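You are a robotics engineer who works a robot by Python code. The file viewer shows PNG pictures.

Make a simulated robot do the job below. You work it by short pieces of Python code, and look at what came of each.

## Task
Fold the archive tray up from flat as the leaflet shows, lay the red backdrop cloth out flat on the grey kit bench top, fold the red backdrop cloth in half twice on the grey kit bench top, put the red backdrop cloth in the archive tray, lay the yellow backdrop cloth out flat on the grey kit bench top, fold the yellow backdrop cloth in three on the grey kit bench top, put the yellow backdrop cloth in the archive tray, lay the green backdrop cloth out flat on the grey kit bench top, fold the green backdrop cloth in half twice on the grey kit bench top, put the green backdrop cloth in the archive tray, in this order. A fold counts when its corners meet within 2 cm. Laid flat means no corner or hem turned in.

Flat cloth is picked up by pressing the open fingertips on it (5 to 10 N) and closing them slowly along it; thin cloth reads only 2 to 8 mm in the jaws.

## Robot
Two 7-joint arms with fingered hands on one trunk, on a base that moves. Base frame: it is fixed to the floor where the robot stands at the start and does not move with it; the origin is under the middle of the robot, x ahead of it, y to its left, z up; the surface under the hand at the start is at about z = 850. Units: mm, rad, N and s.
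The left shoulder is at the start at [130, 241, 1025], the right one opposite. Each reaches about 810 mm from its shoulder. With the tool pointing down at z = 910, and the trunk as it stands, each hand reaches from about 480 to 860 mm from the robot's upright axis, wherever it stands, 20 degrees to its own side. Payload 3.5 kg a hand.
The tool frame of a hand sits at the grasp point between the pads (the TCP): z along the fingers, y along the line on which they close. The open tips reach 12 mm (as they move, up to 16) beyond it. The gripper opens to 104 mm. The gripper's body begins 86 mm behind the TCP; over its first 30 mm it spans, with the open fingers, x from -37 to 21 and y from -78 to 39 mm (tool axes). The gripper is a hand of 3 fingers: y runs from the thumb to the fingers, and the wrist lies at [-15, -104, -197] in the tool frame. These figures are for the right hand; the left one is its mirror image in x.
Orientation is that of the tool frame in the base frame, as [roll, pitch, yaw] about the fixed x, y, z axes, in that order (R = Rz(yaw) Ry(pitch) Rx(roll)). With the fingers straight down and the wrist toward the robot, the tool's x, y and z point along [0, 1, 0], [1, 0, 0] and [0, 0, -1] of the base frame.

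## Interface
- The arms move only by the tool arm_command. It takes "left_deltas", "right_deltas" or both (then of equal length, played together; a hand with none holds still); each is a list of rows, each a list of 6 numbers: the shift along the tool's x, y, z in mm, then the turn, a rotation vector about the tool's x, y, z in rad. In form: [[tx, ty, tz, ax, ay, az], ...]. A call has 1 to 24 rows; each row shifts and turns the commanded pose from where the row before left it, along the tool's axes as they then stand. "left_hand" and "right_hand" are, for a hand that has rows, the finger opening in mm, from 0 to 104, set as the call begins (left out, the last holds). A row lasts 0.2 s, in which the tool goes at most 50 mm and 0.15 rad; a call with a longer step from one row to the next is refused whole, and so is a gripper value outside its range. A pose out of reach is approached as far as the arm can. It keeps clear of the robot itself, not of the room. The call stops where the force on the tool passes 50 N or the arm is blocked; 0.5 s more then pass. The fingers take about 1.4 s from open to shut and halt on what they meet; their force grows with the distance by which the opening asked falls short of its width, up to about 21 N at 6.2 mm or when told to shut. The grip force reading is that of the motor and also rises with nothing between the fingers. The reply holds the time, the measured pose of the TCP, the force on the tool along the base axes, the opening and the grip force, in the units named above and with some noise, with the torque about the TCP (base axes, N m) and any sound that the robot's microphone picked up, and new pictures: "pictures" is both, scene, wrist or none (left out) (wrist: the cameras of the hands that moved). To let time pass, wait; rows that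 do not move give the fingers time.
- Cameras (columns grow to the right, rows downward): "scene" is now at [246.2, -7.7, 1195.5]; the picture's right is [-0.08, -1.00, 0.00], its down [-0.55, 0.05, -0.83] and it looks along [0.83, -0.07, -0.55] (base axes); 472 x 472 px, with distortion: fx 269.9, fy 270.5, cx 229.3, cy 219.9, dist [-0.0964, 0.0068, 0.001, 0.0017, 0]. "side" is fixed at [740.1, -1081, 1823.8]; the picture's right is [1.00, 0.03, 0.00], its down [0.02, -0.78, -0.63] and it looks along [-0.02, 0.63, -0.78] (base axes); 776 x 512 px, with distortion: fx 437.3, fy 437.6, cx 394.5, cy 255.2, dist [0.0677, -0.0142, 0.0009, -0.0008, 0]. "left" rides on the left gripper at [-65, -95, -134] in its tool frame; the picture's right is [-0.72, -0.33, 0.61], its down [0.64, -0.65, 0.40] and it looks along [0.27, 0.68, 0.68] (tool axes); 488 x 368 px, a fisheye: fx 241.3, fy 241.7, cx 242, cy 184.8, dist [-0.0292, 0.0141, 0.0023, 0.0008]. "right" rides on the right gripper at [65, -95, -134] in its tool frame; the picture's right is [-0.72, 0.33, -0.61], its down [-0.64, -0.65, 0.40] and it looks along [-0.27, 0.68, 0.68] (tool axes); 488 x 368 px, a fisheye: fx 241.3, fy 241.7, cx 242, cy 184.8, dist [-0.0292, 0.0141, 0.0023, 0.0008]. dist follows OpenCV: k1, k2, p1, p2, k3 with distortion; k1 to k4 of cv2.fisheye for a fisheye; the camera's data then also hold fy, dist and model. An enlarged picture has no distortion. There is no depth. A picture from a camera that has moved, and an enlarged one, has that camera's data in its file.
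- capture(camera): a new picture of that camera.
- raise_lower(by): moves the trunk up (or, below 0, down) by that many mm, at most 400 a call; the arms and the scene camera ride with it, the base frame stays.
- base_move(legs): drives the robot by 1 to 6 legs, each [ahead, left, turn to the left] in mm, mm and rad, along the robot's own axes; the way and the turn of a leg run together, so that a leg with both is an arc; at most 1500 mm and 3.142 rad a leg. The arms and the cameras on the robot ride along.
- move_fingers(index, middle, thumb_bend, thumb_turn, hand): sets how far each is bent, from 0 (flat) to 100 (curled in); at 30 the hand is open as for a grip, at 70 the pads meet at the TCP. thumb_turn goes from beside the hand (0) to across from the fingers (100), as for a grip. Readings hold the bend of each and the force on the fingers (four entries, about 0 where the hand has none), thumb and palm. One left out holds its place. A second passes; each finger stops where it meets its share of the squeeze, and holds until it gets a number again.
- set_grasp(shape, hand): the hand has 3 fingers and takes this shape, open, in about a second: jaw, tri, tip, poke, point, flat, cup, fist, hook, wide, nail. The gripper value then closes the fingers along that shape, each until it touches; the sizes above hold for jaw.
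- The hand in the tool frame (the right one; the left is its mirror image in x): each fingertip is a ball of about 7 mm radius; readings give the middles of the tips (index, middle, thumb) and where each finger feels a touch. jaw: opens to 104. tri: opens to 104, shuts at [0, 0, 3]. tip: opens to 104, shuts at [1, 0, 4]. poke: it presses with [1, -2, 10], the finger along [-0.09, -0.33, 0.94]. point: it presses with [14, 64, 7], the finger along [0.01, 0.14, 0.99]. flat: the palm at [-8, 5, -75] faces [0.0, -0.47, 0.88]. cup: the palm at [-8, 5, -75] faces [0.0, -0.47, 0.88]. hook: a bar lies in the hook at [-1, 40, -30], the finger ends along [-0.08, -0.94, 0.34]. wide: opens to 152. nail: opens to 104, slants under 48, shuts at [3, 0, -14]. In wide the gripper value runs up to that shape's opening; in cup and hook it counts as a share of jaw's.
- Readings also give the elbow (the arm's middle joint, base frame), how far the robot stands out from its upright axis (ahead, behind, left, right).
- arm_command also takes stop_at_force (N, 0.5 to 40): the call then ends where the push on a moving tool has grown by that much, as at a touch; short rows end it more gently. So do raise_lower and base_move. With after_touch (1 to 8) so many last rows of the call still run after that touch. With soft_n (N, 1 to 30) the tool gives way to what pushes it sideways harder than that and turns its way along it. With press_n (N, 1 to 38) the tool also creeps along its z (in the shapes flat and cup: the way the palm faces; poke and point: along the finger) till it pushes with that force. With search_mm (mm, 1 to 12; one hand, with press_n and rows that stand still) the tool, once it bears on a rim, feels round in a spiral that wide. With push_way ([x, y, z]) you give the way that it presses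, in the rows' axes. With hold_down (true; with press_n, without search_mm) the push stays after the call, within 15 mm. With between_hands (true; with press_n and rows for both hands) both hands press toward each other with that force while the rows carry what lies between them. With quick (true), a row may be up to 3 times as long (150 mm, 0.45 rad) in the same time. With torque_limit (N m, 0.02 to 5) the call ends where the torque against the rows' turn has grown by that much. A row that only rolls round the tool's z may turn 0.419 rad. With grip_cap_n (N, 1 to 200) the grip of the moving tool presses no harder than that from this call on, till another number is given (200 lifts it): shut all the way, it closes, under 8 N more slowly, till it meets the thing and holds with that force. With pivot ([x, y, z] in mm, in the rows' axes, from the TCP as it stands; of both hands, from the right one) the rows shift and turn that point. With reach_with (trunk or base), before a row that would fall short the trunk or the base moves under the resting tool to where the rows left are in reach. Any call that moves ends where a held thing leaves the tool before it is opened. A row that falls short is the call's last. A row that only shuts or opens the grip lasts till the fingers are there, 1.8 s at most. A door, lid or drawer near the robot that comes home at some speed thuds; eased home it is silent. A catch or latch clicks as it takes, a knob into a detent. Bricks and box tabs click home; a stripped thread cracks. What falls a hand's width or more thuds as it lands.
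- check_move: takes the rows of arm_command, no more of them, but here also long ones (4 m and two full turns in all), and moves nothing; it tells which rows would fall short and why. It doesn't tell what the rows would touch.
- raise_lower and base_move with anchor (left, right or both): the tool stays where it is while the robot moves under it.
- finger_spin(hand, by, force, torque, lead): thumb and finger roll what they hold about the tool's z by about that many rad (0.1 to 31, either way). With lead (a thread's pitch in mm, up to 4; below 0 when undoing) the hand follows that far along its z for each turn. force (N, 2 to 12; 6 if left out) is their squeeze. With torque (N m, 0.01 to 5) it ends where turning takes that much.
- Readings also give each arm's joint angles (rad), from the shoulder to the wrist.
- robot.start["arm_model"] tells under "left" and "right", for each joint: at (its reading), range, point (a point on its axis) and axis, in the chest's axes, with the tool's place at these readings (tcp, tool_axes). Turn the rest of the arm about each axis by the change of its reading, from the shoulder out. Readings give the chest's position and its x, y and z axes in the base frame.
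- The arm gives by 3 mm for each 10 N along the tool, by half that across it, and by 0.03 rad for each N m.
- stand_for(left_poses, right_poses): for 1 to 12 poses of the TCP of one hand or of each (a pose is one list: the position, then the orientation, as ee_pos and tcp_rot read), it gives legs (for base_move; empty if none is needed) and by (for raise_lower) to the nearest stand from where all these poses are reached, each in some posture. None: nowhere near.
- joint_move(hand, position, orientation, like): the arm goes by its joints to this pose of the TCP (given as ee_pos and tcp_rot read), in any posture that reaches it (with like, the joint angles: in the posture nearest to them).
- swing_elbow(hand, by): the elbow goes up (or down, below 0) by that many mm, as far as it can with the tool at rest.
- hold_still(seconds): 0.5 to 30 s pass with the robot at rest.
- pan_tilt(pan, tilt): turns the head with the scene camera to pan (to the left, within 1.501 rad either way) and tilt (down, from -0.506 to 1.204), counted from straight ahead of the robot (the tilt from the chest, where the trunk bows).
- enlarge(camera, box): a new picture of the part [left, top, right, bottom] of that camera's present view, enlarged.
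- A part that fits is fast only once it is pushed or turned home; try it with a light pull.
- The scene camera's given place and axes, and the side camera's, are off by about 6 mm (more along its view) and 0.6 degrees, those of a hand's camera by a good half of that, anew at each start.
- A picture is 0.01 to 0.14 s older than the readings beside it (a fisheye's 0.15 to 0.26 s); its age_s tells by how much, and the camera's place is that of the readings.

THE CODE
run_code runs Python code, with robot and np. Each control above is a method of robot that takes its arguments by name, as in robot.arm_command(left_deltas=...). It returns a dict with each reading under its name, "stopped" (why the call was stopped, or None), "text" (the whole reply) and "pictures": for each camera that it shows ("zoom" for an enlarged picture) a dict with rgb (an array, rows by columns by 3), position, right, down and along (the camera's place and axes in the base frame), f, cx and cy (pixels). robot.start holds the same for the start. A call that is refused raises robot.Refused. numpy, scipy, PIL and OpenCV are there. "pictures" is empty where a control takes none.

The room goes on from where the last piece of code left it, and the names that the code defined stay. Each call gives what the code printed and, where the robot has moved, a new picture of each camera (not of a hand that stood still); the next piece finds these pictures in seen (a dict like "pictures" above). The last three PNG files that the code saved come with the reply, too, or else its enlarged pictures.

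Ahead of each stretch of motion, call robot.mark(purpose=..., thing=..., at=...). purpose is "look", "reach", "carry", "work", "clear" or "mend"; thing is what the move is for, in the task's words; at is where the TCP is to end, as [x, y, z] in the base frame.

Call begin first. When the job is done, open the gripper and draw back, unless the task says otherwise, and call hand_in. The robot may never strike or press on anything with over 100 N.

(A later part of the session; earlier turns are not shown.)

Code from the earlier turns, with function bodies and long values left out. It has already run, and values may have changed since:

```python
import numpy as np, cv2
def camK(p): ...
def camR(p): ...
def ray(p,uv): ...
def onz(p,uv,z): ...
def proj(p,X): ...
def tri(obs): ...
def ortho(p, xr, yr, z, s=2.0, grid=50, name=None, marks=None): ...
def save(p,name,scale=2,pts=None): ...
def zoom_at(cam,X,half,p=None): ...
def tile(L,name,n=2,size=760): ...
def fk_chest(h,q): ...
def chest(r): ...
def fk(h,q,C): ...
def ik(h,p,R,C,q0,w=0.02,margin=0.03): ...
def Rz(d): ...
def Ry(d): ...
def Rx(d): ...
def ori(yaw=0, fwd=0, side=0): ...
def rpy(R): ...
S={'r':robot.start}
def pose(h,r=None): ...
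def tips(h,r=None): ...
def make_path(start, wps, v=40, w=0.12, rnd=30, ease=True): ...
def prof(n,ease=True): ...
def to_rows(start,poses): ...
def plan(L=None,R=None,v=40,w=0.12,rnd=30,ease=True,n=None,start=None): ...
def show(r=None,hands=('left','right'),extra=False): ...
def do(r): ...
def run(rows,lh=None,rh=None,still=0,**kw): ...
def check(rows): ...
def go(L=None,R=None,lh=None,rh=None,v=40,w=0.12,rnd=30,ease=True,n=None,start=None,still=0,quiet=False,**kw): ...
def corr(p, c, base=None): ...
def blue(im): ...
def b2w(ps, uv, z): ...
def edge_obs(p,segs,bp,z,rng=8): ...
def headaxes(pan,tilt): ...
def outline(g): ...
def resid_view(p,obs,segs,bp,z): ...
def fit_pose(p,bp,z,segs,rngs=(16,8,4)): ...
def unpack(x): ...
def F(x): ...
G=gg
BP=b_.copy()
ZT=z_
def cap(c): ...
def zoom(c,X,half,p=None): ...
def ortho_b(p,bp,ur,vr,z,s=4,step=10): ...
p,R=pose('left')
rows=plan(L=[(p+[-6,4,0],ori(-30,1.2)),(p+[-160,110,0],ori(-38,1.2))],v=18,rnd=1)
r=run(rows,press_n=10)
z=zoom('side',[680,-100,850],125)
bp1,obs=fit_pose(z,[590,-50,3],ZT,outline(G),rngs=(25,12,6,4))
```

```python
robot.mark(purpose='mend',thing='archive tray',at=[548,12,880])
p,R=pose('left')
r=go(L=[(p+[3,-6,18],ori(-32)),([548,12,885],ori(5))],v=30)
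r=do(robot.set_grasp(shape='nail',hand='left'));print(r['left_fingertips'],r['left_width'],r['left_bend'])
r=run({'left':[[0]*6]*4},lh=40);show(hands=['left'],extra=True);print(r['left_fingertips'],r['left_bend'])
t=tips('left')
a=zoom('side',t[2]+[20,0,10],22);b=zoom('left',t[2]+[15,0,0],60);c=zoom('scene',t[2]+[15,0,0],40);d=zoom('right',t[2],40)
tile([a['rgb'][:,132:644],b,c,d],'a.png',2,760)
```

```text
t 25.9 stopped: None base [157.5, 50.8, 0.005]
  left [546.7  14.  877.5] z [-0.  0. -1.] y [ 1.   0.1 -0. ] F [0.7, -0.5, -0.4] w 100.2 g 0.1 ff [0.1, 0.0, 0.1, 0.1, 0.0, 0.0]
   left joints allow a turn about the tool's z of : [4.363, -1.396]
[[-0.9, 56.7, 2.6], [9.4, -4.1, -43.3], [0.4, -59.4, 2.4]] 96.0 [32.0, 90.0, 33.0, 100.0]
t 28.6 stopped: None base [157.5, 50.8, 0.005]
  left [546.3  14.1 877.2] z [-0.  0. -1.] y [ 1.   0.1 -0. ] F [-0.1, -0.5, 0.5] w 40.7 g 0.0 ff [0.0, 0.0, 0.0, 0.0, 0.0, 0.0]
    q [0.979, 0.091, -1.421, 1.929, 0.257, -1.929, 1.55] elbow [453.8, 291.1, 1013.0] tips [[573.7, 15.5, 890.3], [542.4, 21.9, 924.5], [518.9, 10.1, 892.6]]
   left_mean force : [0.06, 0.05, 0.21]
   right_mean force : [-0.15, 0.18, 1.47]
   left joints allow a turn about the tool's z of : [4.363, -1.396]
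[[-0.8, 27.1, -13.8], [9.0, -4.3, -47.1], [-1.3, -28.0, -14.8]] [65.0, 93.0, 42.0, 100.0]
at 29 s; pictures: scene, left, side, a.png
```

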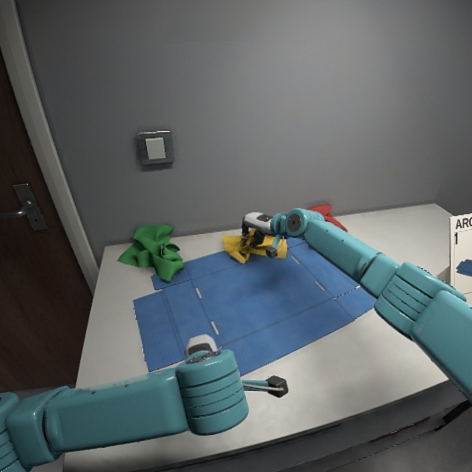

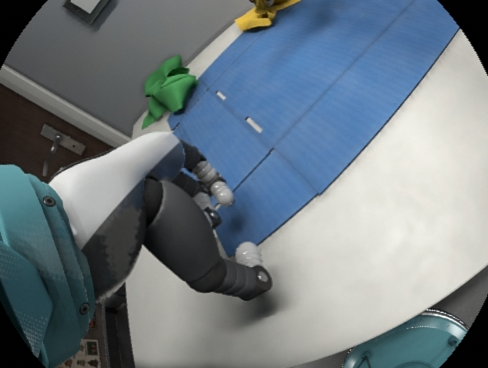

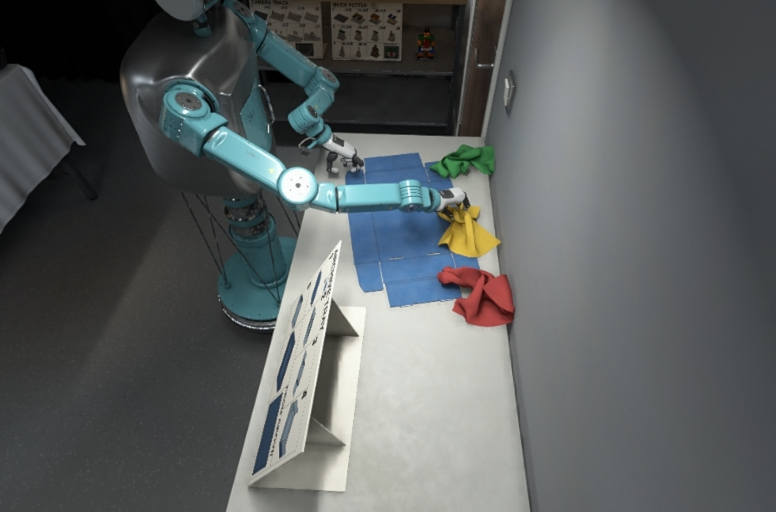

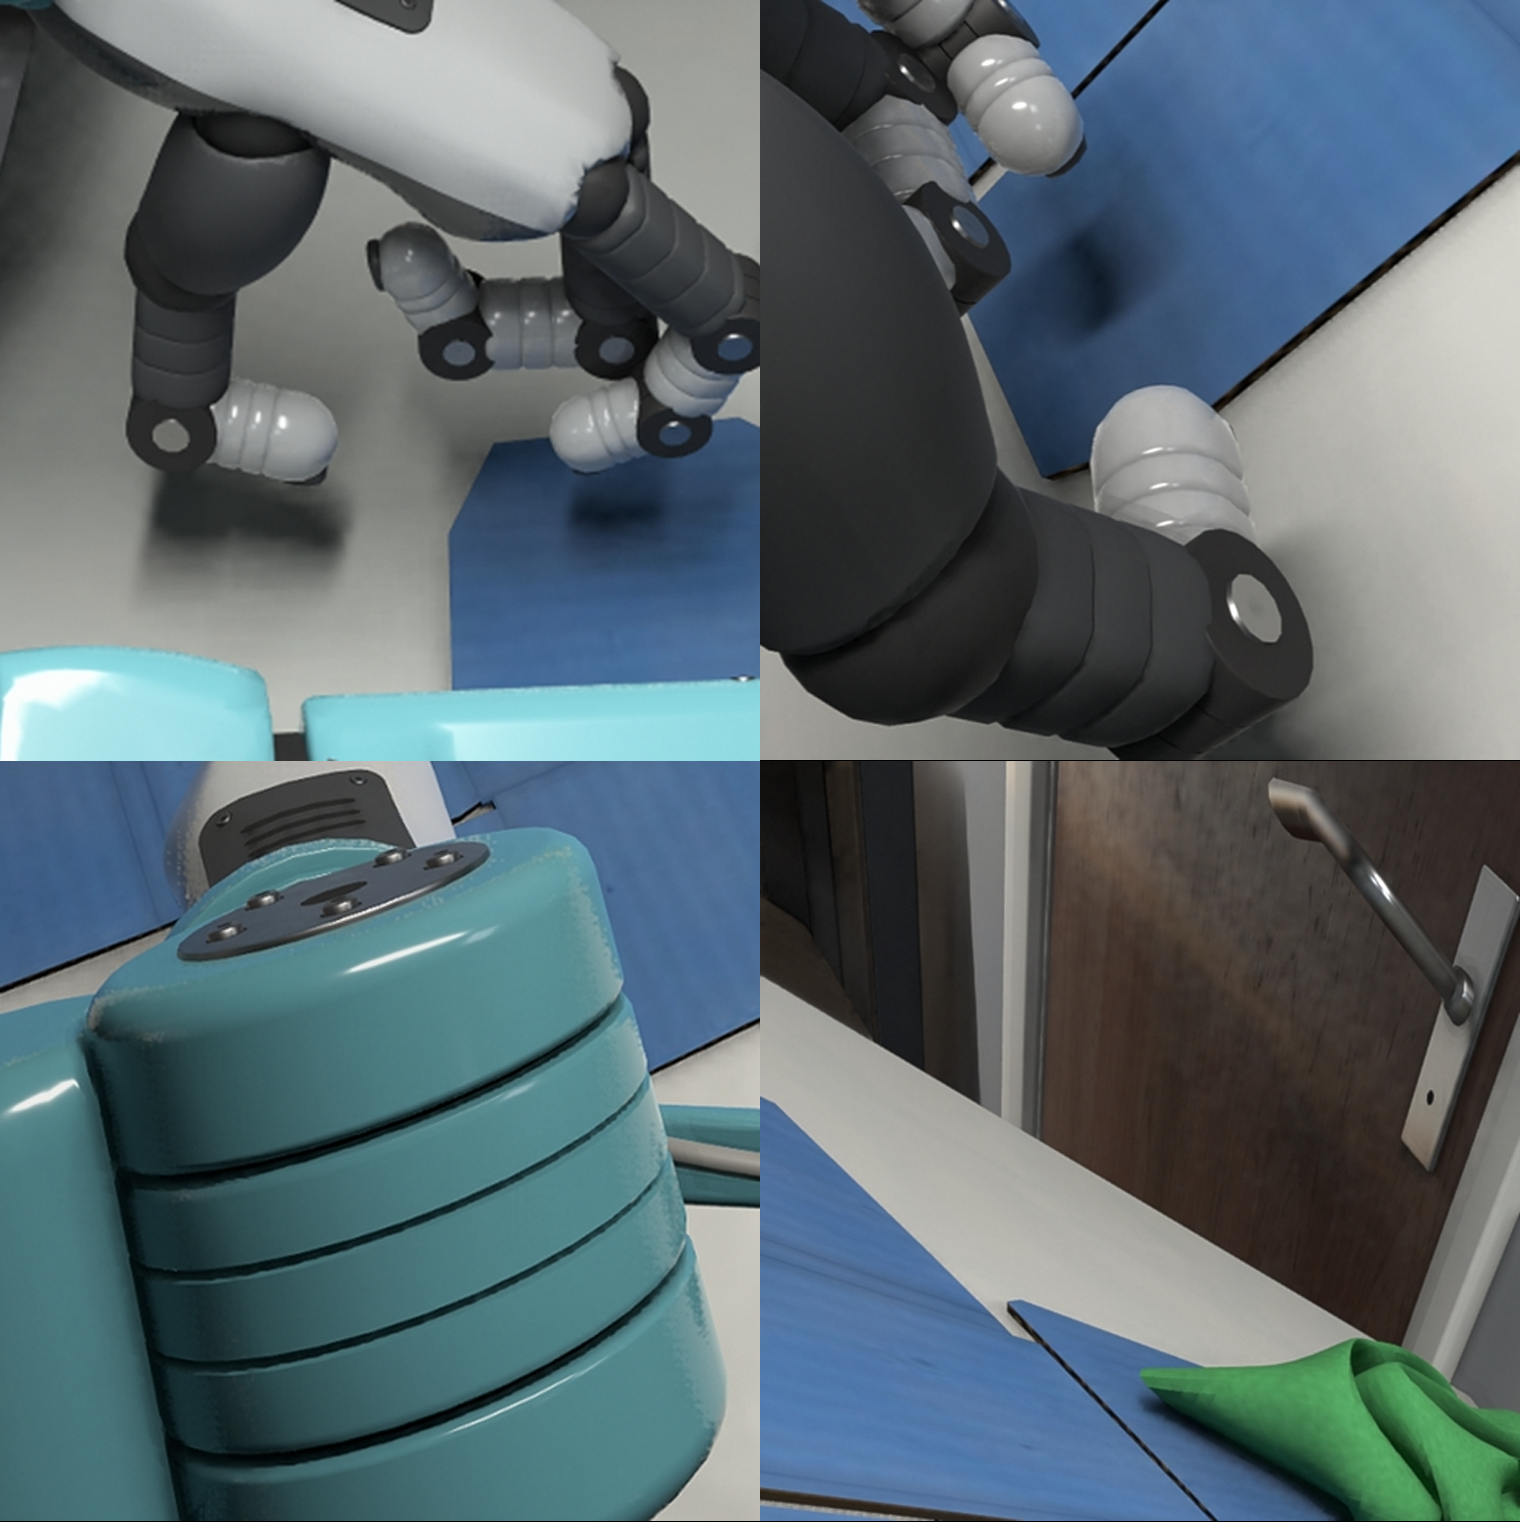

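```python
robot.mark(purpose='mend',thing='archive tray',at=[617,-3,842])
r=do(robot.set_grasp(shape='flat',hand='left'));print(r['left_fingertips'],r['left_bend'])
ft=np.array(r['left_fingertips']);tipL=ft[:2].mean(0)
Rl=ori(-60)
tgt=np.array([672,-98,852.7+7.5+5])-Rl@tipL;print(tgt)
rows=plan(L=[(tgt+[-12,8,22],Rl),(tgt,Rl)]);print(check(rows))
r=run(rows);show(hands=['left'],extra=True)
r=run({'left':[[0]*6]*4},press_n=8,push_way=[0,0,1]);show(hands=['left'],extra=True)
p,R=pose('left')
robot.mark(purpose='work',thing='archive tray',at=(p+[-25,17,0]).tolist())
r=go(L=[(p+[-25,17,0],R)],v=10,press_n=8,push_way=[0,0,1])
z=zoom('side',[680,-100,850],125)
bp1,obs=fit_pose(z,BP+[-12,8,0],ZT,outline(G),rngs=(25,12,6,4));print(bp1,len(obs))
```

```text
[[-10.3, 94.0, -23.1], [10.5, 98.4, -11.1], [-48.6, 51.4, -44.9]] [2.0, 5.0, 35.0, 22.0]
[623.8 -14.7 848.1]
every row is in reach
left fingertips at the last pose, as now bent (base frame): [[660.0, -102.0, 871.0], [682.0, -95.0, 861.0], [606.0, -83.0, 894.0]]
t 32.5 stopped: None base [157.5, 50.8, 0.005]
  left [623.3 -14.7 846.5] z [-0. -0. -1.] y [ 0.5 -0.9  0. ] F [-0.1, 0.4, -0.6] w 0.0 g 0.2 ff [0.1, 0.0, 0.1, 0.1, 0.0, 0.1]
    q [1.197, 0.265, -1.491, 1.569, 0.909, -0.89, 0.314] elbow [485.1, 346.9, 1073.0] tips [[661.0, -104.0, 872.2], [686.0, -101.1, 865.9], [617.2, -83.0, 893.6]]
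   left joints allow a turn about the tool's z of : [1.396, -2.094]
t 33.8 stopped: None base [157.5, 50.9, 0.005]
  left [623.1 -15.  835.9] z [ 0. -0. -1.] y [ 0.5 -0.9  0. ] F [-1.2, 0.8, 3.7] w 0.0 g 0.0 ff [0.1, 3.4, 0.1, 0.0, 0.0, 0.0]
    q [1.171, 0.265, -1.496, 1.553, 0.88, -0.857, 0.312] elbow [480.5, 345.8, 1067.0] tips [[660.5, -103.9, 863.0], [686.2, -101.9, 858.3], [616.6, -82.7, 883.8]]
   left_mean force : [-0.32, 0.35, 1.41]
   left_touch : [None, [11.3, 107.4, -16.2], None]
   right_mean force : [0.07, -0.02, 1.11]
   left joints allow a turn about the tool's z of : [1.396, -1.92]
t 35.4 stopped: None base [157.5, 50.8, 0.005]
  left [600.3   0.3 831.4] z [ 0. -0. -1.] y [ 0.5 -0.9  0. ] F [1.9, -0.6, 5.3] w 0.0 g 0.0 ff [0.4, 5.0, 0.1, 0.0, 0.0, 0.1]
   left_touch : [[-12.5, 96.7, -19.5], [11.4, 109.4, -18.7], None]
   left joints allow a turn about the tool's z of : [1.745, -1.745]
[ 748.5 -158.    10.6] 53
at 35 s; pictures: scene, left, side, 091_zoom.png
```

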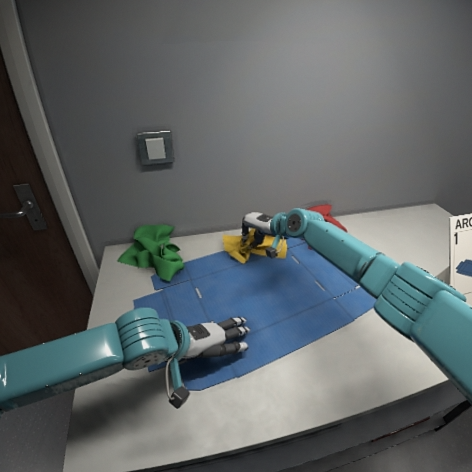

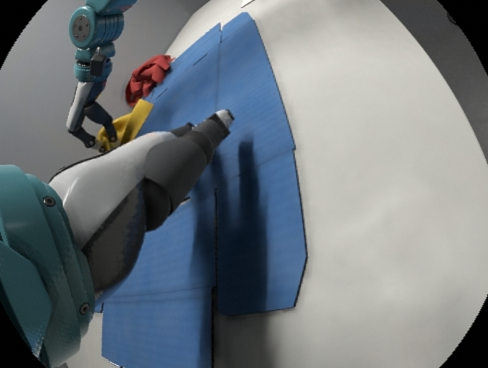

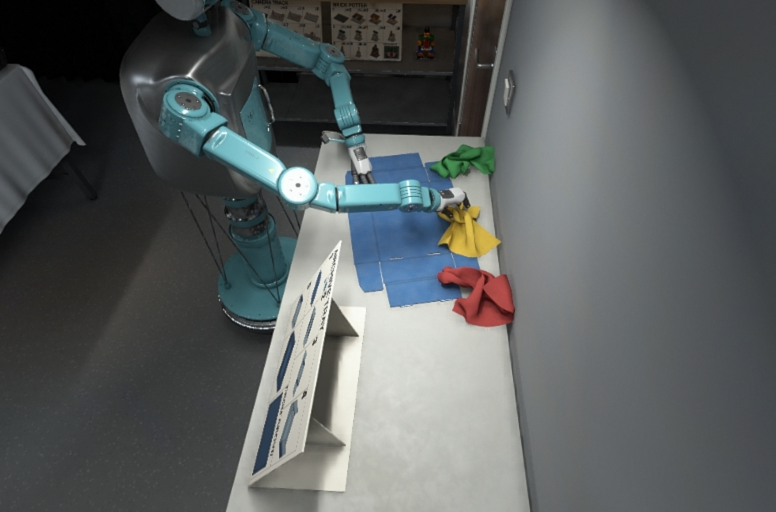

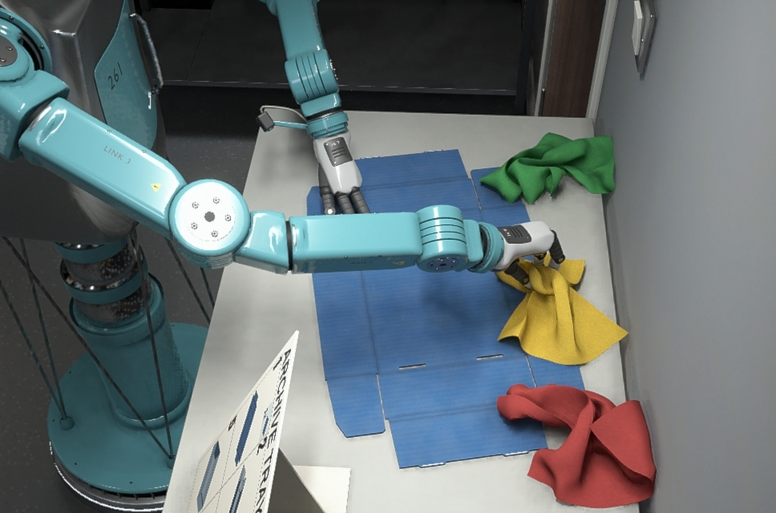

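```python
def seg_clear(a,b):
    # distance of a segment to the leaflet board
    O=np.array([455,-475,853.]);e1=np.array([154,0,261.]);e2=np.array([-11,-420,0.])
    s=np.linspace(0,1,12)[:,None];X=a+(b-a)*s
    c1=np.clip((X-O)@e1/(e1@e1),0,1);c2=np.clip((X-O)@e2/(e2@e2),0,1)
    return np.linalg.norm(X-O-c1[:,None]*e1-c2[:,None]*e2,axis=1).min()
def predict(h,poses,C=None,q=None):
    C=C or chest(S['r']);q=q if q is not None else S['r'][h+'_joint angles']
    for p,R in poses:
        q,ep,er=ik(h,np.array(p,float),R,C,q);pp,RR,pts=fk(h,q,C)
        print(h,np.array(p),'err',round(ep,1),round(er,3),'q',np.round(q,2).tolist(),'elbow',pts[3],'wrist',pts[5],'leaflet',round(min(seg_clear(pts[1],pts[3]),seg_clear(pts[3],pts[5]),seg_clear(pts[5],pp))))
    return q
robot.mark(purpose='clear',thing='yellow backdrop cloth',at=[885,-175,900])
r=run({'right':[[0]*6]*4},rh=60);show(hands=['right'])
robot.mark(purpose='reach',thing='archive tray',at=[850,-300,990])
pR,RR=pose('right');pL,RL=pose('left')
rows=plan(L=[(pL+[10,10,70],RL),([735,135,985],ori(-5,5))],R=[(pR+[-15,-8,70],RR),([850,-300,1000],ori(-5,10))]);print(check(rows))
r=run(rows);show(extra=True)
r=do(robot.set_grasp(shape='point',hand='left'))
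r=do(robot.set_grasp(shape='point',hand='right'))
r=do(robot.raise_lower(by=-60));show(extra=True)
print(r['left_fingertips'],r['right_fingertips'],r['chest position'])
z=zoom('side',[880,-250,850],70)
ortho(z,(750,1060),(-560,-50),850,s=2.4,name='b.png')
```

```text
t 37.1 stopped: None base [157.5, 50.8, 0.005]
  right [ 898.1 -167.7  884.4] z [ 0.3  0.1 -0.9] y [0.8 0.4 0.3] F [-0.3, -0.3, 0.4] w 61.0 g 0.0 ff [0.0, 0.0, 0.0, 0.0, 0.0, 0.0]
   left_mean force : [2.26, -1.25, 7.19]
   left_touch : [None, [9.8, 106.0, -15.2], None]
   right_mean force : [0.0, -0.15, 0.25]
   right joints allow a turn about the tool's z of : [0.0, 0.0]
every row is in reach
left fingertips at the last pose, as now bent (base frame): [[828.0, 110.0, 1011.0], [841.0, 131.0, 1008.0], [784.0, 85.0, 1030.0]]
right fingertips at the last pose, as now bent (base frame): [[887.0, -297.0, 1003.0], [885.0, -314.0, 1003.0], [812.0, -296.0, 991.0]]
t 40.2 stopped: None base [157.5, 50.9, 0.005]
  left [736.7 133.  982.3] z [ 0.1  0.  -1. ] y [ 1.  -0.1  0.1] F [-0.3, 0.2, -0.3] w 96.1 g 0.0 ff [0.1, 0.0, 0.0, 0.0, 0.1, 0.0]
    q [1.346, 0.44, -1.248, 1.705, 0.646, -1.447, 1.054] elbow [490.1, 397.4, 1123.6] tips [[829.3, 112.1, 1011.9], [842.0, 133.3, 1008.7], [786.1, 87.6, 1031.4]]
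  right [ 849.4 -301.5 1002.7] z [ 0.2 -0.  -1. ] y [ 1.  -0.1  0.2] F [0.2, -0.8, -0.4] w 61.0 g 0.1 ff [0.0, 0.0, 0.0, 0.0, 0.0, 0.0]
    q [1.285, 0.759, -0.963, 1.262, 0.794, -1.04, 0.543] elbow [445.3, -379.6, 1133.8] tips [[887.3, -298.7, 1004.9], [884.8, -315.0, 1005.5], [813.1, -298.0, 993.1]]
   left joints allow a turn about the tool's z of : [2.094, -1.92]
   right joints allow a turn about the tool's z of : [1.396, -1.047]
t 44.0 stopped: None base [157.5, 50.8, 0.005]
  left [734.2 131.4 922.5] z [ 0.1  0.  -1. ] y [ 1.  -0.1  0.1] F [0.7, 0.5, 0.1] w 0.0 g 0.0 ff [0.1, 0.0, 0.0, 0.0, 0.0, 0.0]
    q [1.08, 0.295, -0.841, 1.796, 0.374, -1.669, 0.787] elbow [484.2, 358.8, 984.2] tips [[796.1, 111.3, 926.3], [725.0, 141.0, 979.1], [761.5, 110.1, 950.8]]
  right [ 848.6 -300.6  941.7] z [ 0.2 -0.  -1. ] y [ 1.  -0.1  0.2] F [0.8, -0.3, -0.6] w 96.1 g 0.0 ff [0.1, 0.0, 0.0, 0.0, 0.0, 0.0]
    q [1.108, 0.658, -0.539, 1.372, 0.606, -1.225, 0.393] elbow [454.6, -363.0, 1025.3] tips [[912.2, -292.3, 952.2], [831.6, -309.0, 996.3], [874.5, -285.7, 973.6]]
[[-14.2, 63.6, -0.1], [10.3, -6.4, -56.9], [-17.9, 31.0, -26.9]] [[14.2, 63.4, 0.1], [-9.9, -6.8, -56.5], [17.2, 29.4, -27.4]] [219.9, 50.8, 1154.0]
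at 44 s; pictures: scene, right, left, side, b.png
```

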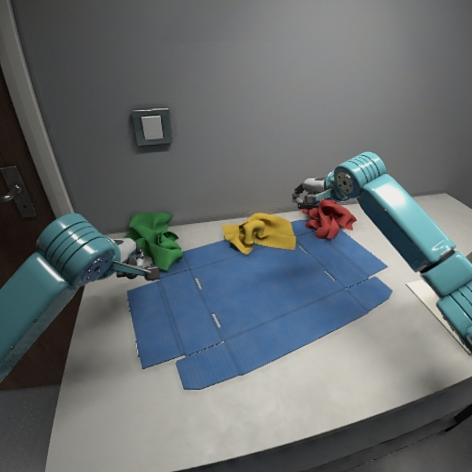

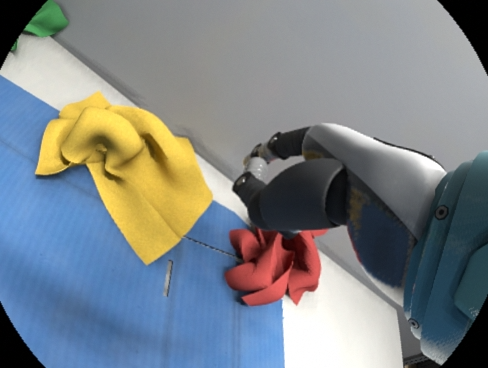

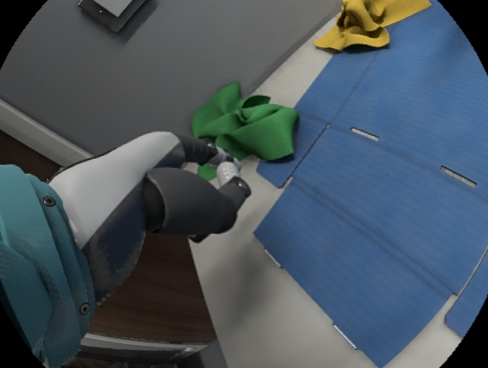

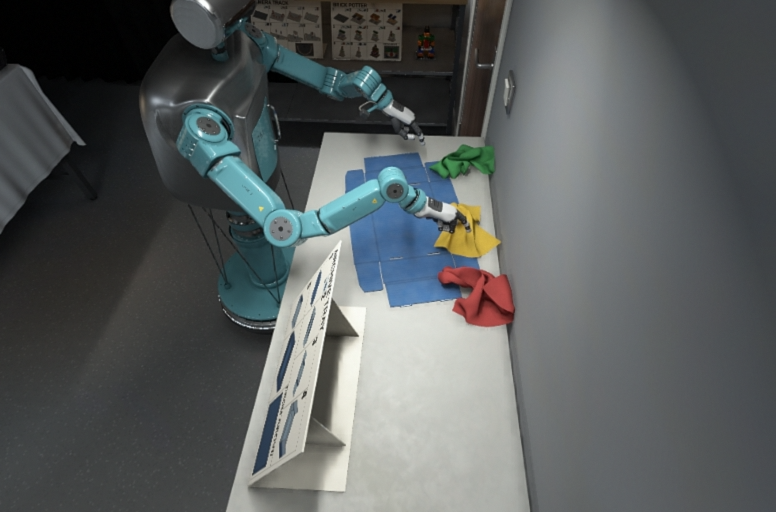

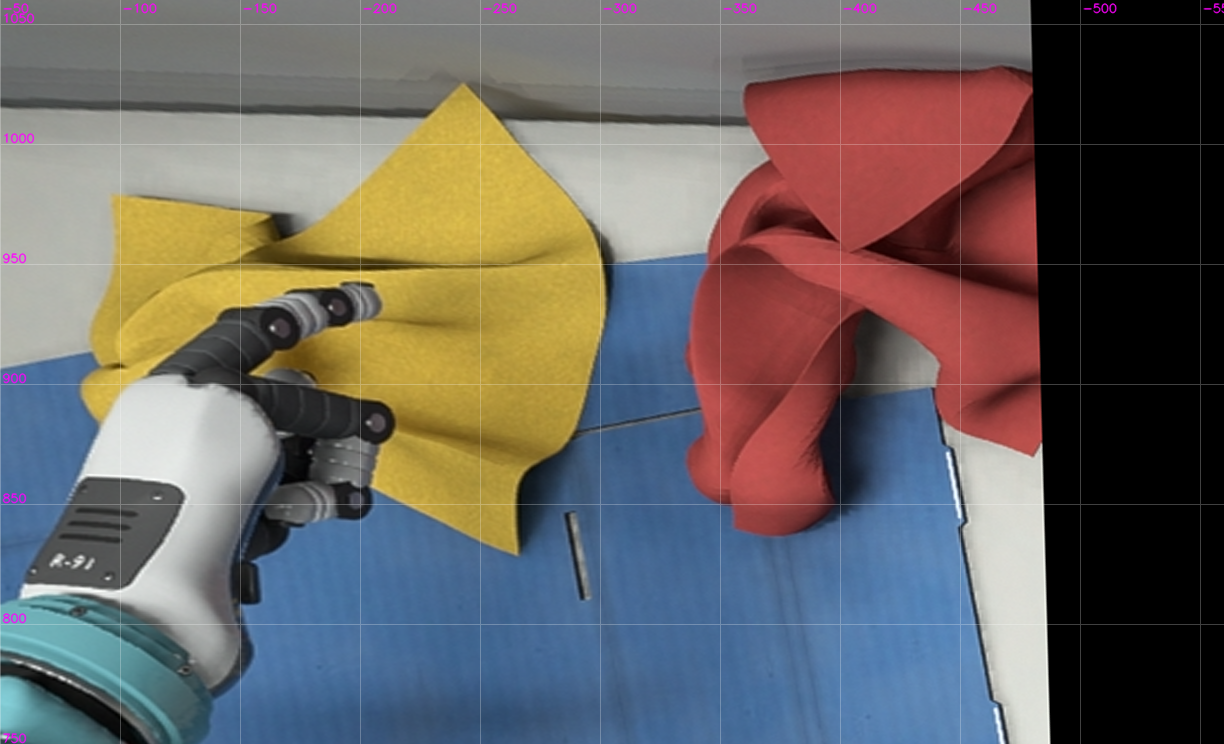

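```python
ZB=849.7
TL=np.array([-14.2,63.6,0]);TR=np.array([14.2,63.5,0])
OL=ori(-5,10);OR_=ori(-8,10)
def hooks(bp,gap,z):
    a=b2w(bp,[268,97.5+6+gap],z)[0];b=b2w(bp,[-197,169.3+6+gap],z)[0]
    return (a-OL@TL,OL),(b-OR_@TR,OR_)
BP=np.array([748.7,-158.1,10.6])
l,rr=hooks(BP,6,ZB+11);l2,r2=hooks(BP,6,ZB+45)
print(l[0]+OL@TL,rr[0]+OR_@TR)
rows=plan(L=[l2,l],R=[r2,rr],v=30,rnd=15);print(check(rows))
robot.mark(purpose='reach',thing='archive tray',at=rr[0].tolist())
r=run(rows);show(extra=True)
mid=np.array([661,-130,-7.4]);fin=np.array([565,-90,-3.])
predict('right',[hooks(b,0,ZB+7)[1] for b in (BP,(BP+mid)/2,mid,fin)]);predict('left',[hooks(b,0,ZB+7)[0] for b in (BP,mid,fin)])
a=zoom('side',tips('right')[0],20);b=zoom('side',tips('left')[0],20)
tile([a,b],'a.png',2,760)
```

```text
[807.  125.5 860.7] [ 963.1 -318.4  860.7]
every row is in reach
left fingertips at the last pose, as now bent (base frame): [[808.0, 126.0, 859.0], [731.0, 157.0, 903.0], [771.0, 125.0, 880.0]]
right fingertips at the last pose, as now bent (base frame): [[964.0, -317.0, 860.0], [882.0, -330.0, 904.0], [927.0, -308.0, 881.0]]
t 45.6 stopped: None base [157.5, 50.8, 0.005]
  left [747.6 144.2 848.5] z [ 0.2 -0.  -1. ] y [ 1.  -0.1  0.2] F [0.3, 0.3, 0.2] w 0.0 g 0.0 ff [0.0, 0.1, 0.0, 0.0, 0.0, 0.1]
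    q [0.901, 0.372, -0.885, 1.775, 0.199, -1.379, 0.836] elbow [444.8, 380.4, 943.4] tips [[808.8, 124.8, 859.8], [732.1, 155.6, 903.4], [771.7, 124.1, 880.4]]
  right [ 900.4 -323.9  848. ] z [ 0.2 -0.  -1. ] y [ 1.  -0.1  0.2] F [0.1, 0.4, 0.9] w 96.1 g 0.0 ff [0.0, 0.0, 0.1, 0.1, 0.0, 0.1]
    q [1.143, 0.494, -0.569, 0.874, 0.546, -0.864, 0.265] elbow [481.4, -318.2, 1015.2] tips [[964.1, -318.4, 859.5], [882.2, -331.5, 902.3], [926.4, -310.2, 880.3]]
   left joints allow a turn about the tool's z of : [2.443, -1.745]
   right joints allow a turn about the tool's z of : [0.873, -0.524]
right [ 893.3 -324.9  845.7] err 0.0 0.0 q [1.12, 0.51, -0.57, 0.91, 0.54, -0.88, 0.28] elbow [ 475.8 -323.1 1012. ] wrist [ 755.4 -320.7 1021.7] leaflet 153
right [ 821.7 -341.4  845.7] err 0.0 0.0 q [0.86, 0.73, -0.49, 1.38, 0.55, -1.01, 0.44] elbow [ 409.8 -380.   984.5] wrist [ 683.8 -337.3 1021.7] leaflet 114
right [ 745.6 -353.3  845.7] err 0.0 0.0 q [0.58, 0.93, -0.38, 1.73, 0.58, -1.04, 0.59] elbow [ 340.7 -425.5  986.9] wrist [ 607.7 -349.2 1021.7] leaflet 103
right [ 665.8 -301.3  845.7] err 0.0 0.0 q [0.29, 1.0, -0.28, 2.13, 0.43, -1.17, 0.83] elbow [ 289.9 -439.3  984.2] wrist [ 527.9 -297.2 1021.7] leaflet 155
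left [740.  144.  845.7] err 0.0 0.0 q [0.88, 0.38, -0.89, 1.8, 0.19, -1.38, 0.85] elbow [440.  383.1 943.4] wrist [ 604.7  171.  1021.7] leaflet 646
left [737.  142.  845.7] err 0.0 0.0 q [0.88, 0.38, -0.89, 1.81, 0.19, -1.39, 0.85] elbow [439.3 382.6 942.4] wrist [ 601.7  169.1 1021.7] leaflet 644
left [621.2 191.8 845.7] err 0.0 0.0 q [0.63, 0.65, -0.87, 2.31, 0.13, -1.53, 0.97] elbow [367.7 455.8 931.5] wrist [ 486.   218.9 1021.7] leaflet 680
at 46 s; pictures: scene, right, left, side, a.png
```

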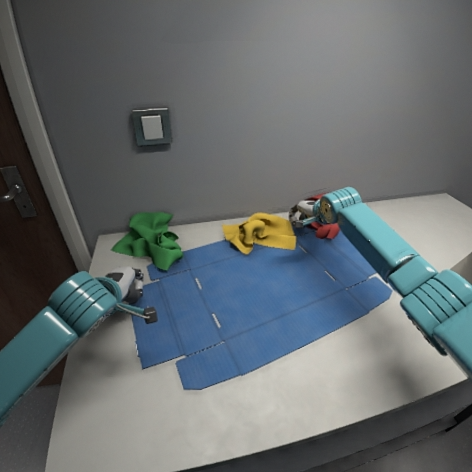

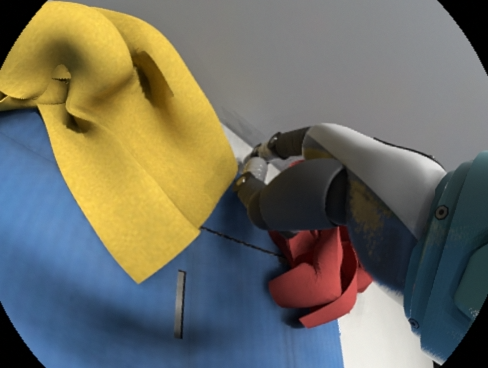

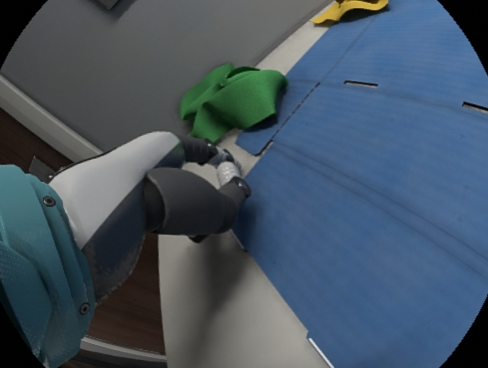

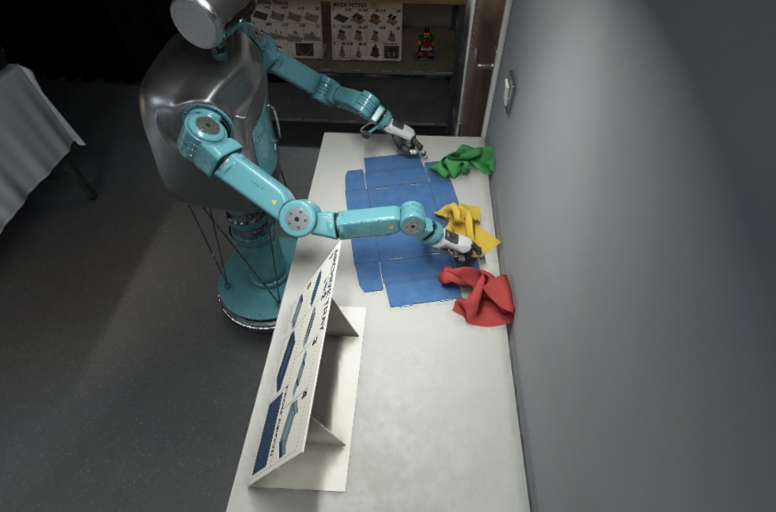

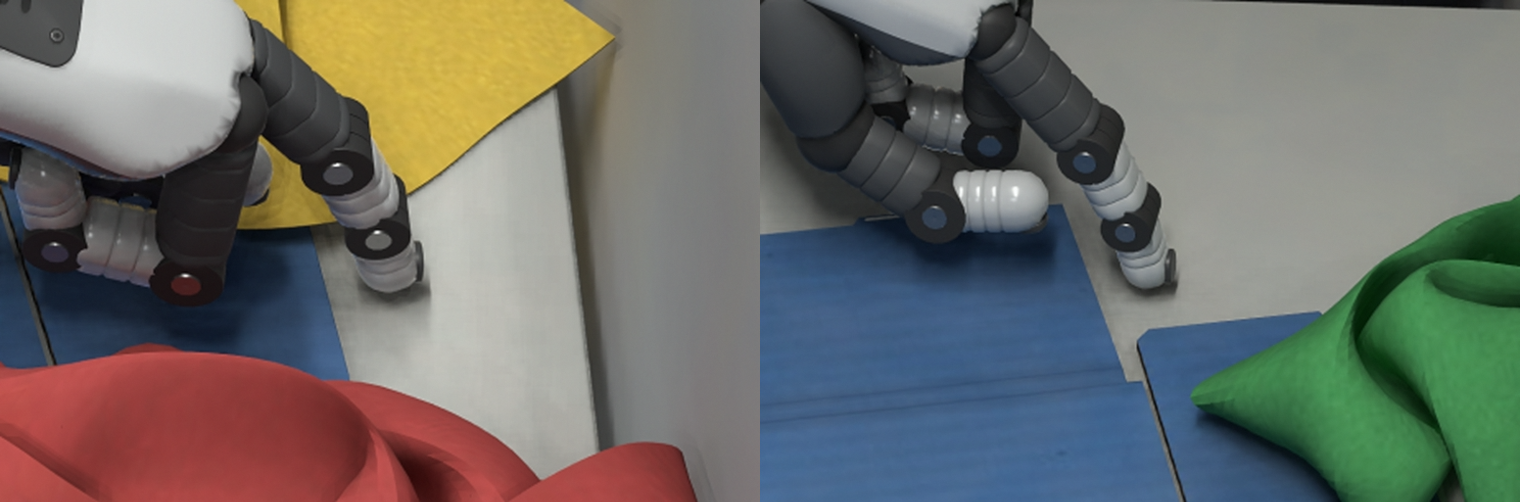

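```python
def down_way(h): return (pose(h)[1].T@[0,0,-1]).tolist()
def rot_about(bp,c,deg):
    d=Rz(deg)[:2,:2]@(np.array(bp[:2])-c);return np.r_[c+d,bp[2]+deg]
robot.mark(purpose='work',thing='archive tray',at=[745,-353,846])
zt_=tips('right')[0][2]
l,rr=hooks(BP,2,zt_-1.5)
r=go(L=[l],R=[rr],n=4,press_n=3,push_way=down_way('right'));print(tips('left')[0],tips('right')[0])
zl_,zr_=tips('left')[0][2],tips('right')[0][2]
c=b2w(BP,[268,103.5],0)[0,:2]
seq=[rot_about(BP,c,-18*t)+np.array([-22,6,0])*t for t in np.linspace(0,1,7)]
print(seq[-1])
r=go(L=[hooks(b,0,zl_)[0] for b in seq],R=[hooks(b,0,zr_)[1] for b in seq],v=13,rnd=3,press_n=3,push_way=down_way('right'));print(tips('left')[0],tips('right')[0],r['right_elbow'])
z=zoom('side',[680,-100,850],125)
bp1,obs=fit_pose(z,seq[-1],ZT,outline(G),rngs=(25,12,6,4));print(bp1,len(obs))
```

```text
t 46.9 stopped: None base [157.5, 50.8, 0.005]
  left [742.4 144.8 842.1] z [ 0.2 -0.  -1. ] y [ 1.  -0.1  0.2] F [-0.1, -0.3, 2.3] w 0.0 g 0.1 ff [2.1, 0.0, 0.1, 0.0, 0.0, 0.0]
  right [ 894.5 -323.3  843.5] z [ 0.2 -0.  -1. ] y [ 1.  -0.1  0.2] F [-0.7, 0.7, 2.8] w 0.1 g 0.1 ff [2.1, 0.0, 0.0, 0.0, 0.0, 0.1]
   left_touch : [[-14.0, 63.7, 4.7], None, None]
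   right_touch : [[13.4, 63.5, 4.1], None, None]
   left joints allow a turn about the tool's z of : [2.443, -1.745]
   right joints allow a turn about the tool's z of : [1.047, -0.524]
[804.1 125.8 854. ] [ 959.5 -317.5  855.5]
[ 642.  -122.1   -7.4]
t 50.4 stopped: None base [157.5, 50.8, 0.005]
  left [718.4 149.  843.8] z [ 0.2 -0.  -1. ] y [ 1.  -0.1  0.2] F [0.4, -1.2, 3.8] w 96.0 g 0.0 ff [3.6, 0.0, 0.0, 0.0, 0.1, 0.0]
  right [ 726.4 -345.   844.1] z [ 0.2 -0.  -1. ] y [ 1.  -0.1  0.2] F [1.7, 0.2, 2.1] w 96.0 g 0.1 ff [2.9, 0.0, 0.0, 0.0, 0.1, 0.0]
   left_touch : [[-13.6, 61.5, 5.3], None, None]
   right_touch : [[14.9, 60.7, 5.1], None, None]
   left joints allow a turn about the tool's z of : [3.491, -1.396]
   right joints allow a turn about the tool's z of : [2.967, -2.443]
[778.3 131.1 854.7] [ 788.8 -339.8  855. ] [324.7, -427.8, 984.1]
[ 641.4 -130.    -7.5] 63
at 50 s; pictures: scene, right, left, side, 112_zoom.png
```

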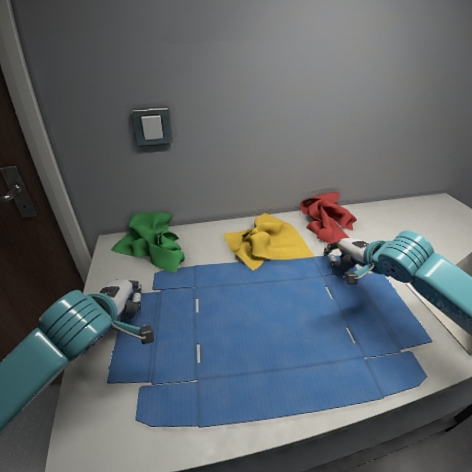

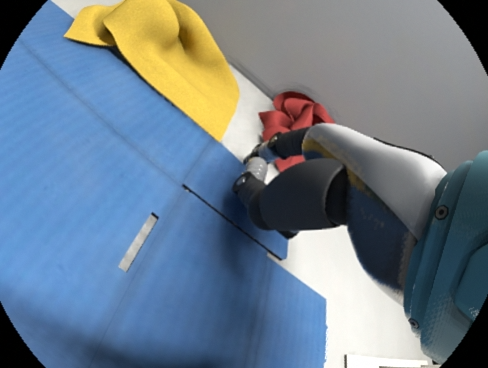

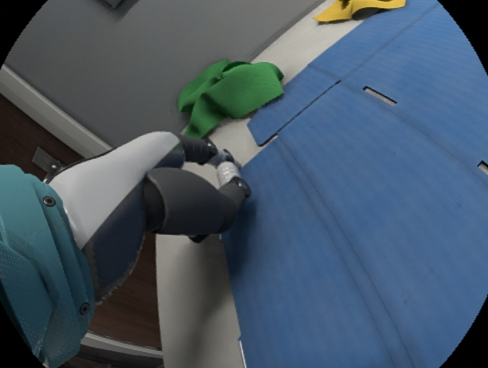

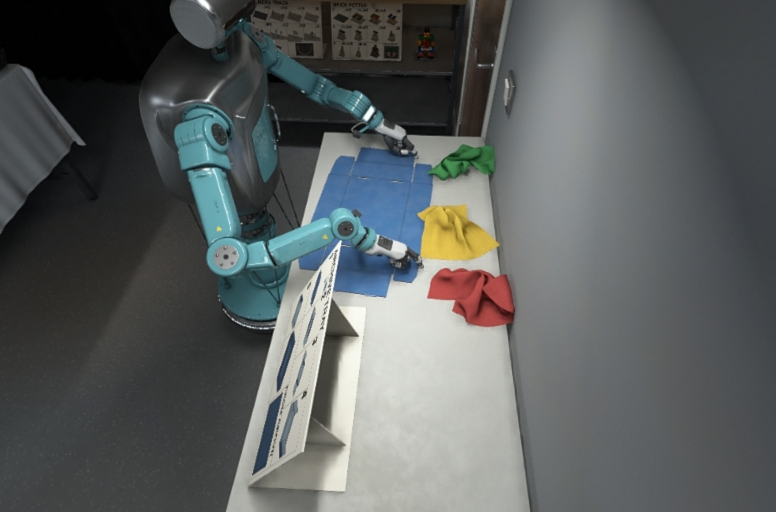

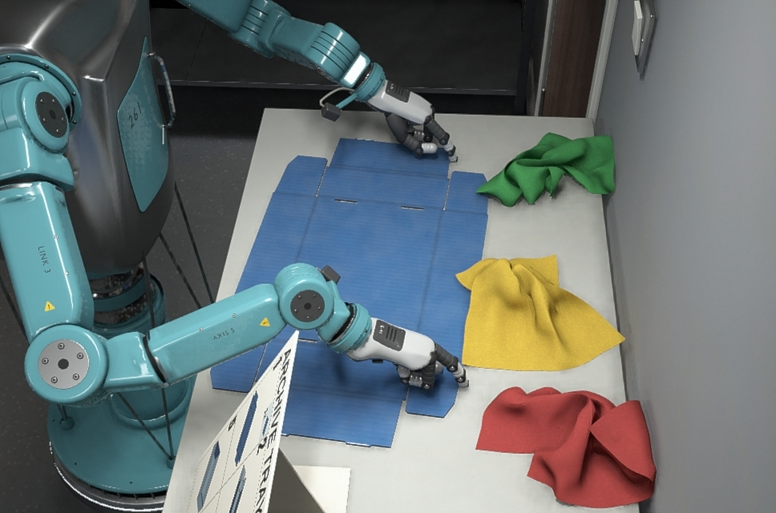

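```python
robot.mark(purpose='work',thing='archive tray',at=[608,-303,844])
r=do(robot.base_move(legs=[[-112,42,0]]));show(extra=True)
z=zoom('side',[560,-100,850],125)
bp2,obs=fit_pose(z,bp1+[-112,38,0],ZT,outline(G),rngs=(25,12,6,4));print(bp2,len(obs))
def w2b(bp,X):
    t=np.radians(bp[2]);d=np.array(X,float).reshape(-1,3)[:,:2]-bp[:2]
    return np.c_[d@[-np.sin(t),np.cos(t)],d@[np.cos(t),np.sin(t)]]
print(w2b(bp2,tips('left')[0]),w2b(bp2,tips('right')[0]))
```

```text
t 54.1 stopped: None base [45.1, 90.2, 0.005]
  left [604.6 190.6 846.2] z [ 0.2 -0.  -1. ] y [ 1.  -0.1  0.2] F [-1.4, 1.4, 5.1] w 96.0 g 0.1 ff [4.6, 0.0, 0.0, 0.1, 0.1, 0.0]
    q [0.831, 0.421, -0.88, 1.904, 0.176, -1.417, 0.867] elbow [315.6, 438.1, 937.9] tips [[660.1, 172.6, 855.5], [589.3, 202.7, 901.0], [628.7, 170.7, 878.3]]
  right [ 613.  -303.5  845.6] z [ 0.2 -0.  -1. ] y [ 1.  -0.1  0.2] F [-3.1, 0.1, 5.6] w 96.0 g 0.0 ff [5.4, 0.1, 0.0, 0.0, 0.0, 0.1]
    q [0.494, 0.956, -0.34, 1.829, 0.553, -1.054, 0.642] elbow [209.9, -388.8, 986.2] tips [[672.8, -298.9, 853.8], [594.9, -311.0, 899.9], [639.2, -289.9, 877.9]]
   left_touch : [[-13.8, 59.4, 6.3], None, None]
   right_touch : [[13.5, 58.1, 5.9], None, None]
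[520.9 -92.3  -7.6] 72
[[281.  102.7]] [[-184.6  177.9]]
at 54 s; pictures: scene, right, left, side, 116_zoom.png
```

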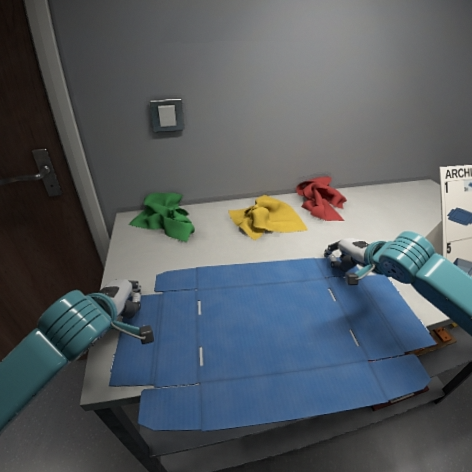

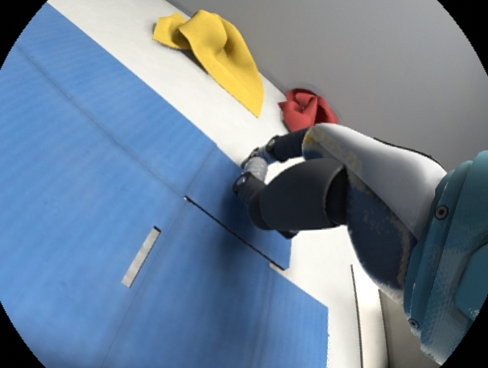

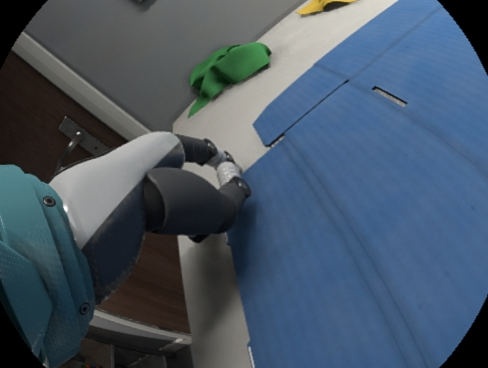

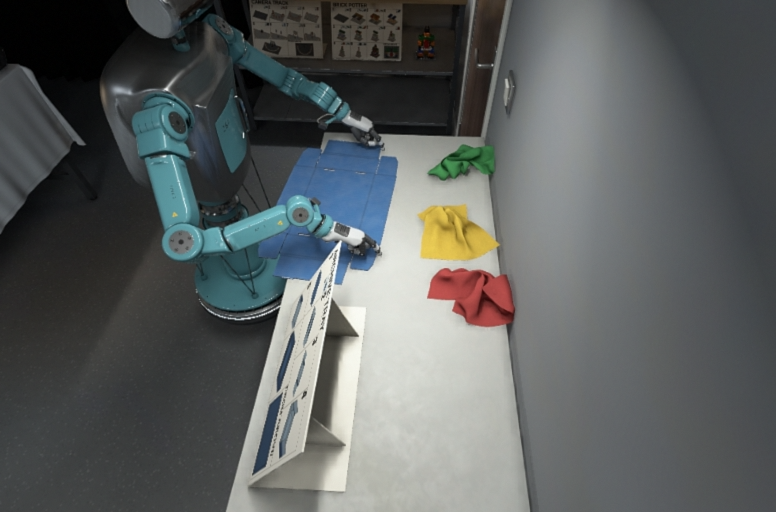

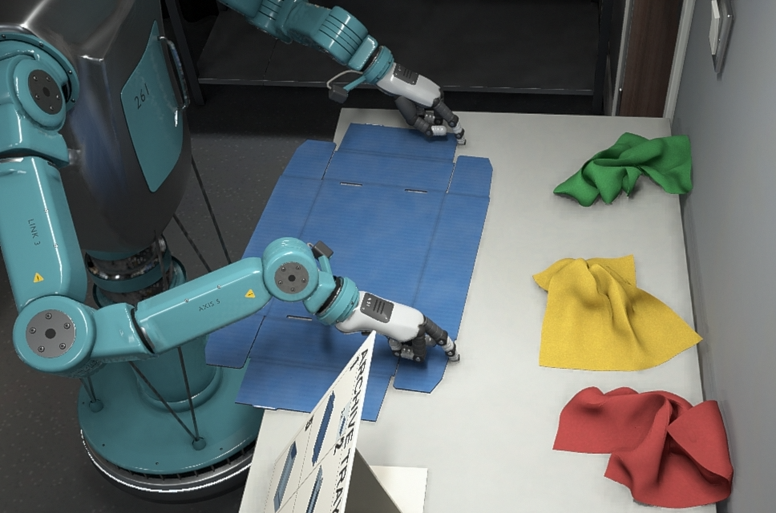

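```python
robot.mark(purpose='work',thing='archive tray',at=[556,187,846])
p,R=pose('left')
r=go(L=[(p+[-49,-3.5,0],R)],v=12,press_n=3,push_way=down_way('left'))
z=zoom('side',[560,-100,850],125)
bp3,obs=fit_pose(z,[500,-109,-1.6],ZT,outline(G),rngs=(25,12,6,4));print(bp3,len(obs))
robot.mark(purpose='clear',thing='archive tray',at=[540,140,915])
pL,RL=pose('left');pR,RR=pose('right')
r=go(L=[(pL+[6,0,20],RL),([530,130,915],ori(-15))],R=[(pR+[8,0,20],RR),([665,-240,915],ori(0))],v=30,rnd=12)
r=do(robot.set_grasp(shape='jaw',hand='left'));print(r['left_fingertips'],r['left_bend'])
a=zoom('side',pose('left')[0]+[0,0,40],32);save(a,'a.png',2,pts=np.vstack([tips('left'),pose('left')[0]]))
```

```text
t 55.7 stopped: None base [45.0, 90.2, 0.005]
  left [558.  187.1 842.8] z [ 0.2 -0.  -1. ] y [ 1.  -0.1  0.2] F [1.7, -1.4, 1.2] w 0.0 g 0.0 ff [2.0, 0.0, 0.0, 0.0, 0.0, 0.0]
   left_touch : [[-13.3, 64.7, 4.1], None, None]
   right_touch : [[14.3, 62.0, 6.0], None, None]
   left joints allow a turn about the tool's z of : [4.014, -1.047]
[505.5 -99.6  -2.9] 69
t 57.2 stopped: None base [45.0, 90.2, 0.005]
  left [527.9 130.1 915.4] z [-0. -0. -1.] y [ 1.  -0.3 -0. ] F [-0.1, 0.3, 0.1] w 95.8 g 0.1 ff [0.1, 0.0, 0.1, 0.1, 0.1, 0.1]
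  right [ 665.1 -237.9  913.1] z [-0.  0. -1.] y [ 1.  0. -0.] F [-0.6, -0.3, 0.5] w 96.2 g 0.1 ff [0.0, 0.0, 0.0, 0.0, 0.0, 0.0]
   left joints allow a turn about the tool's z of : [3.84, -0.349]
   right joints allow a turn about the tool's z of : [1.222, -1.396]
[[-6.2, 59.6, 3.1], [11.2, 55.0, 4.3], [-1.9, -55.4, 2.8]] [30.0, 33.0, 33.0, 97.0]
at 60 s; pictures: scene, right, left, side, a.png
```

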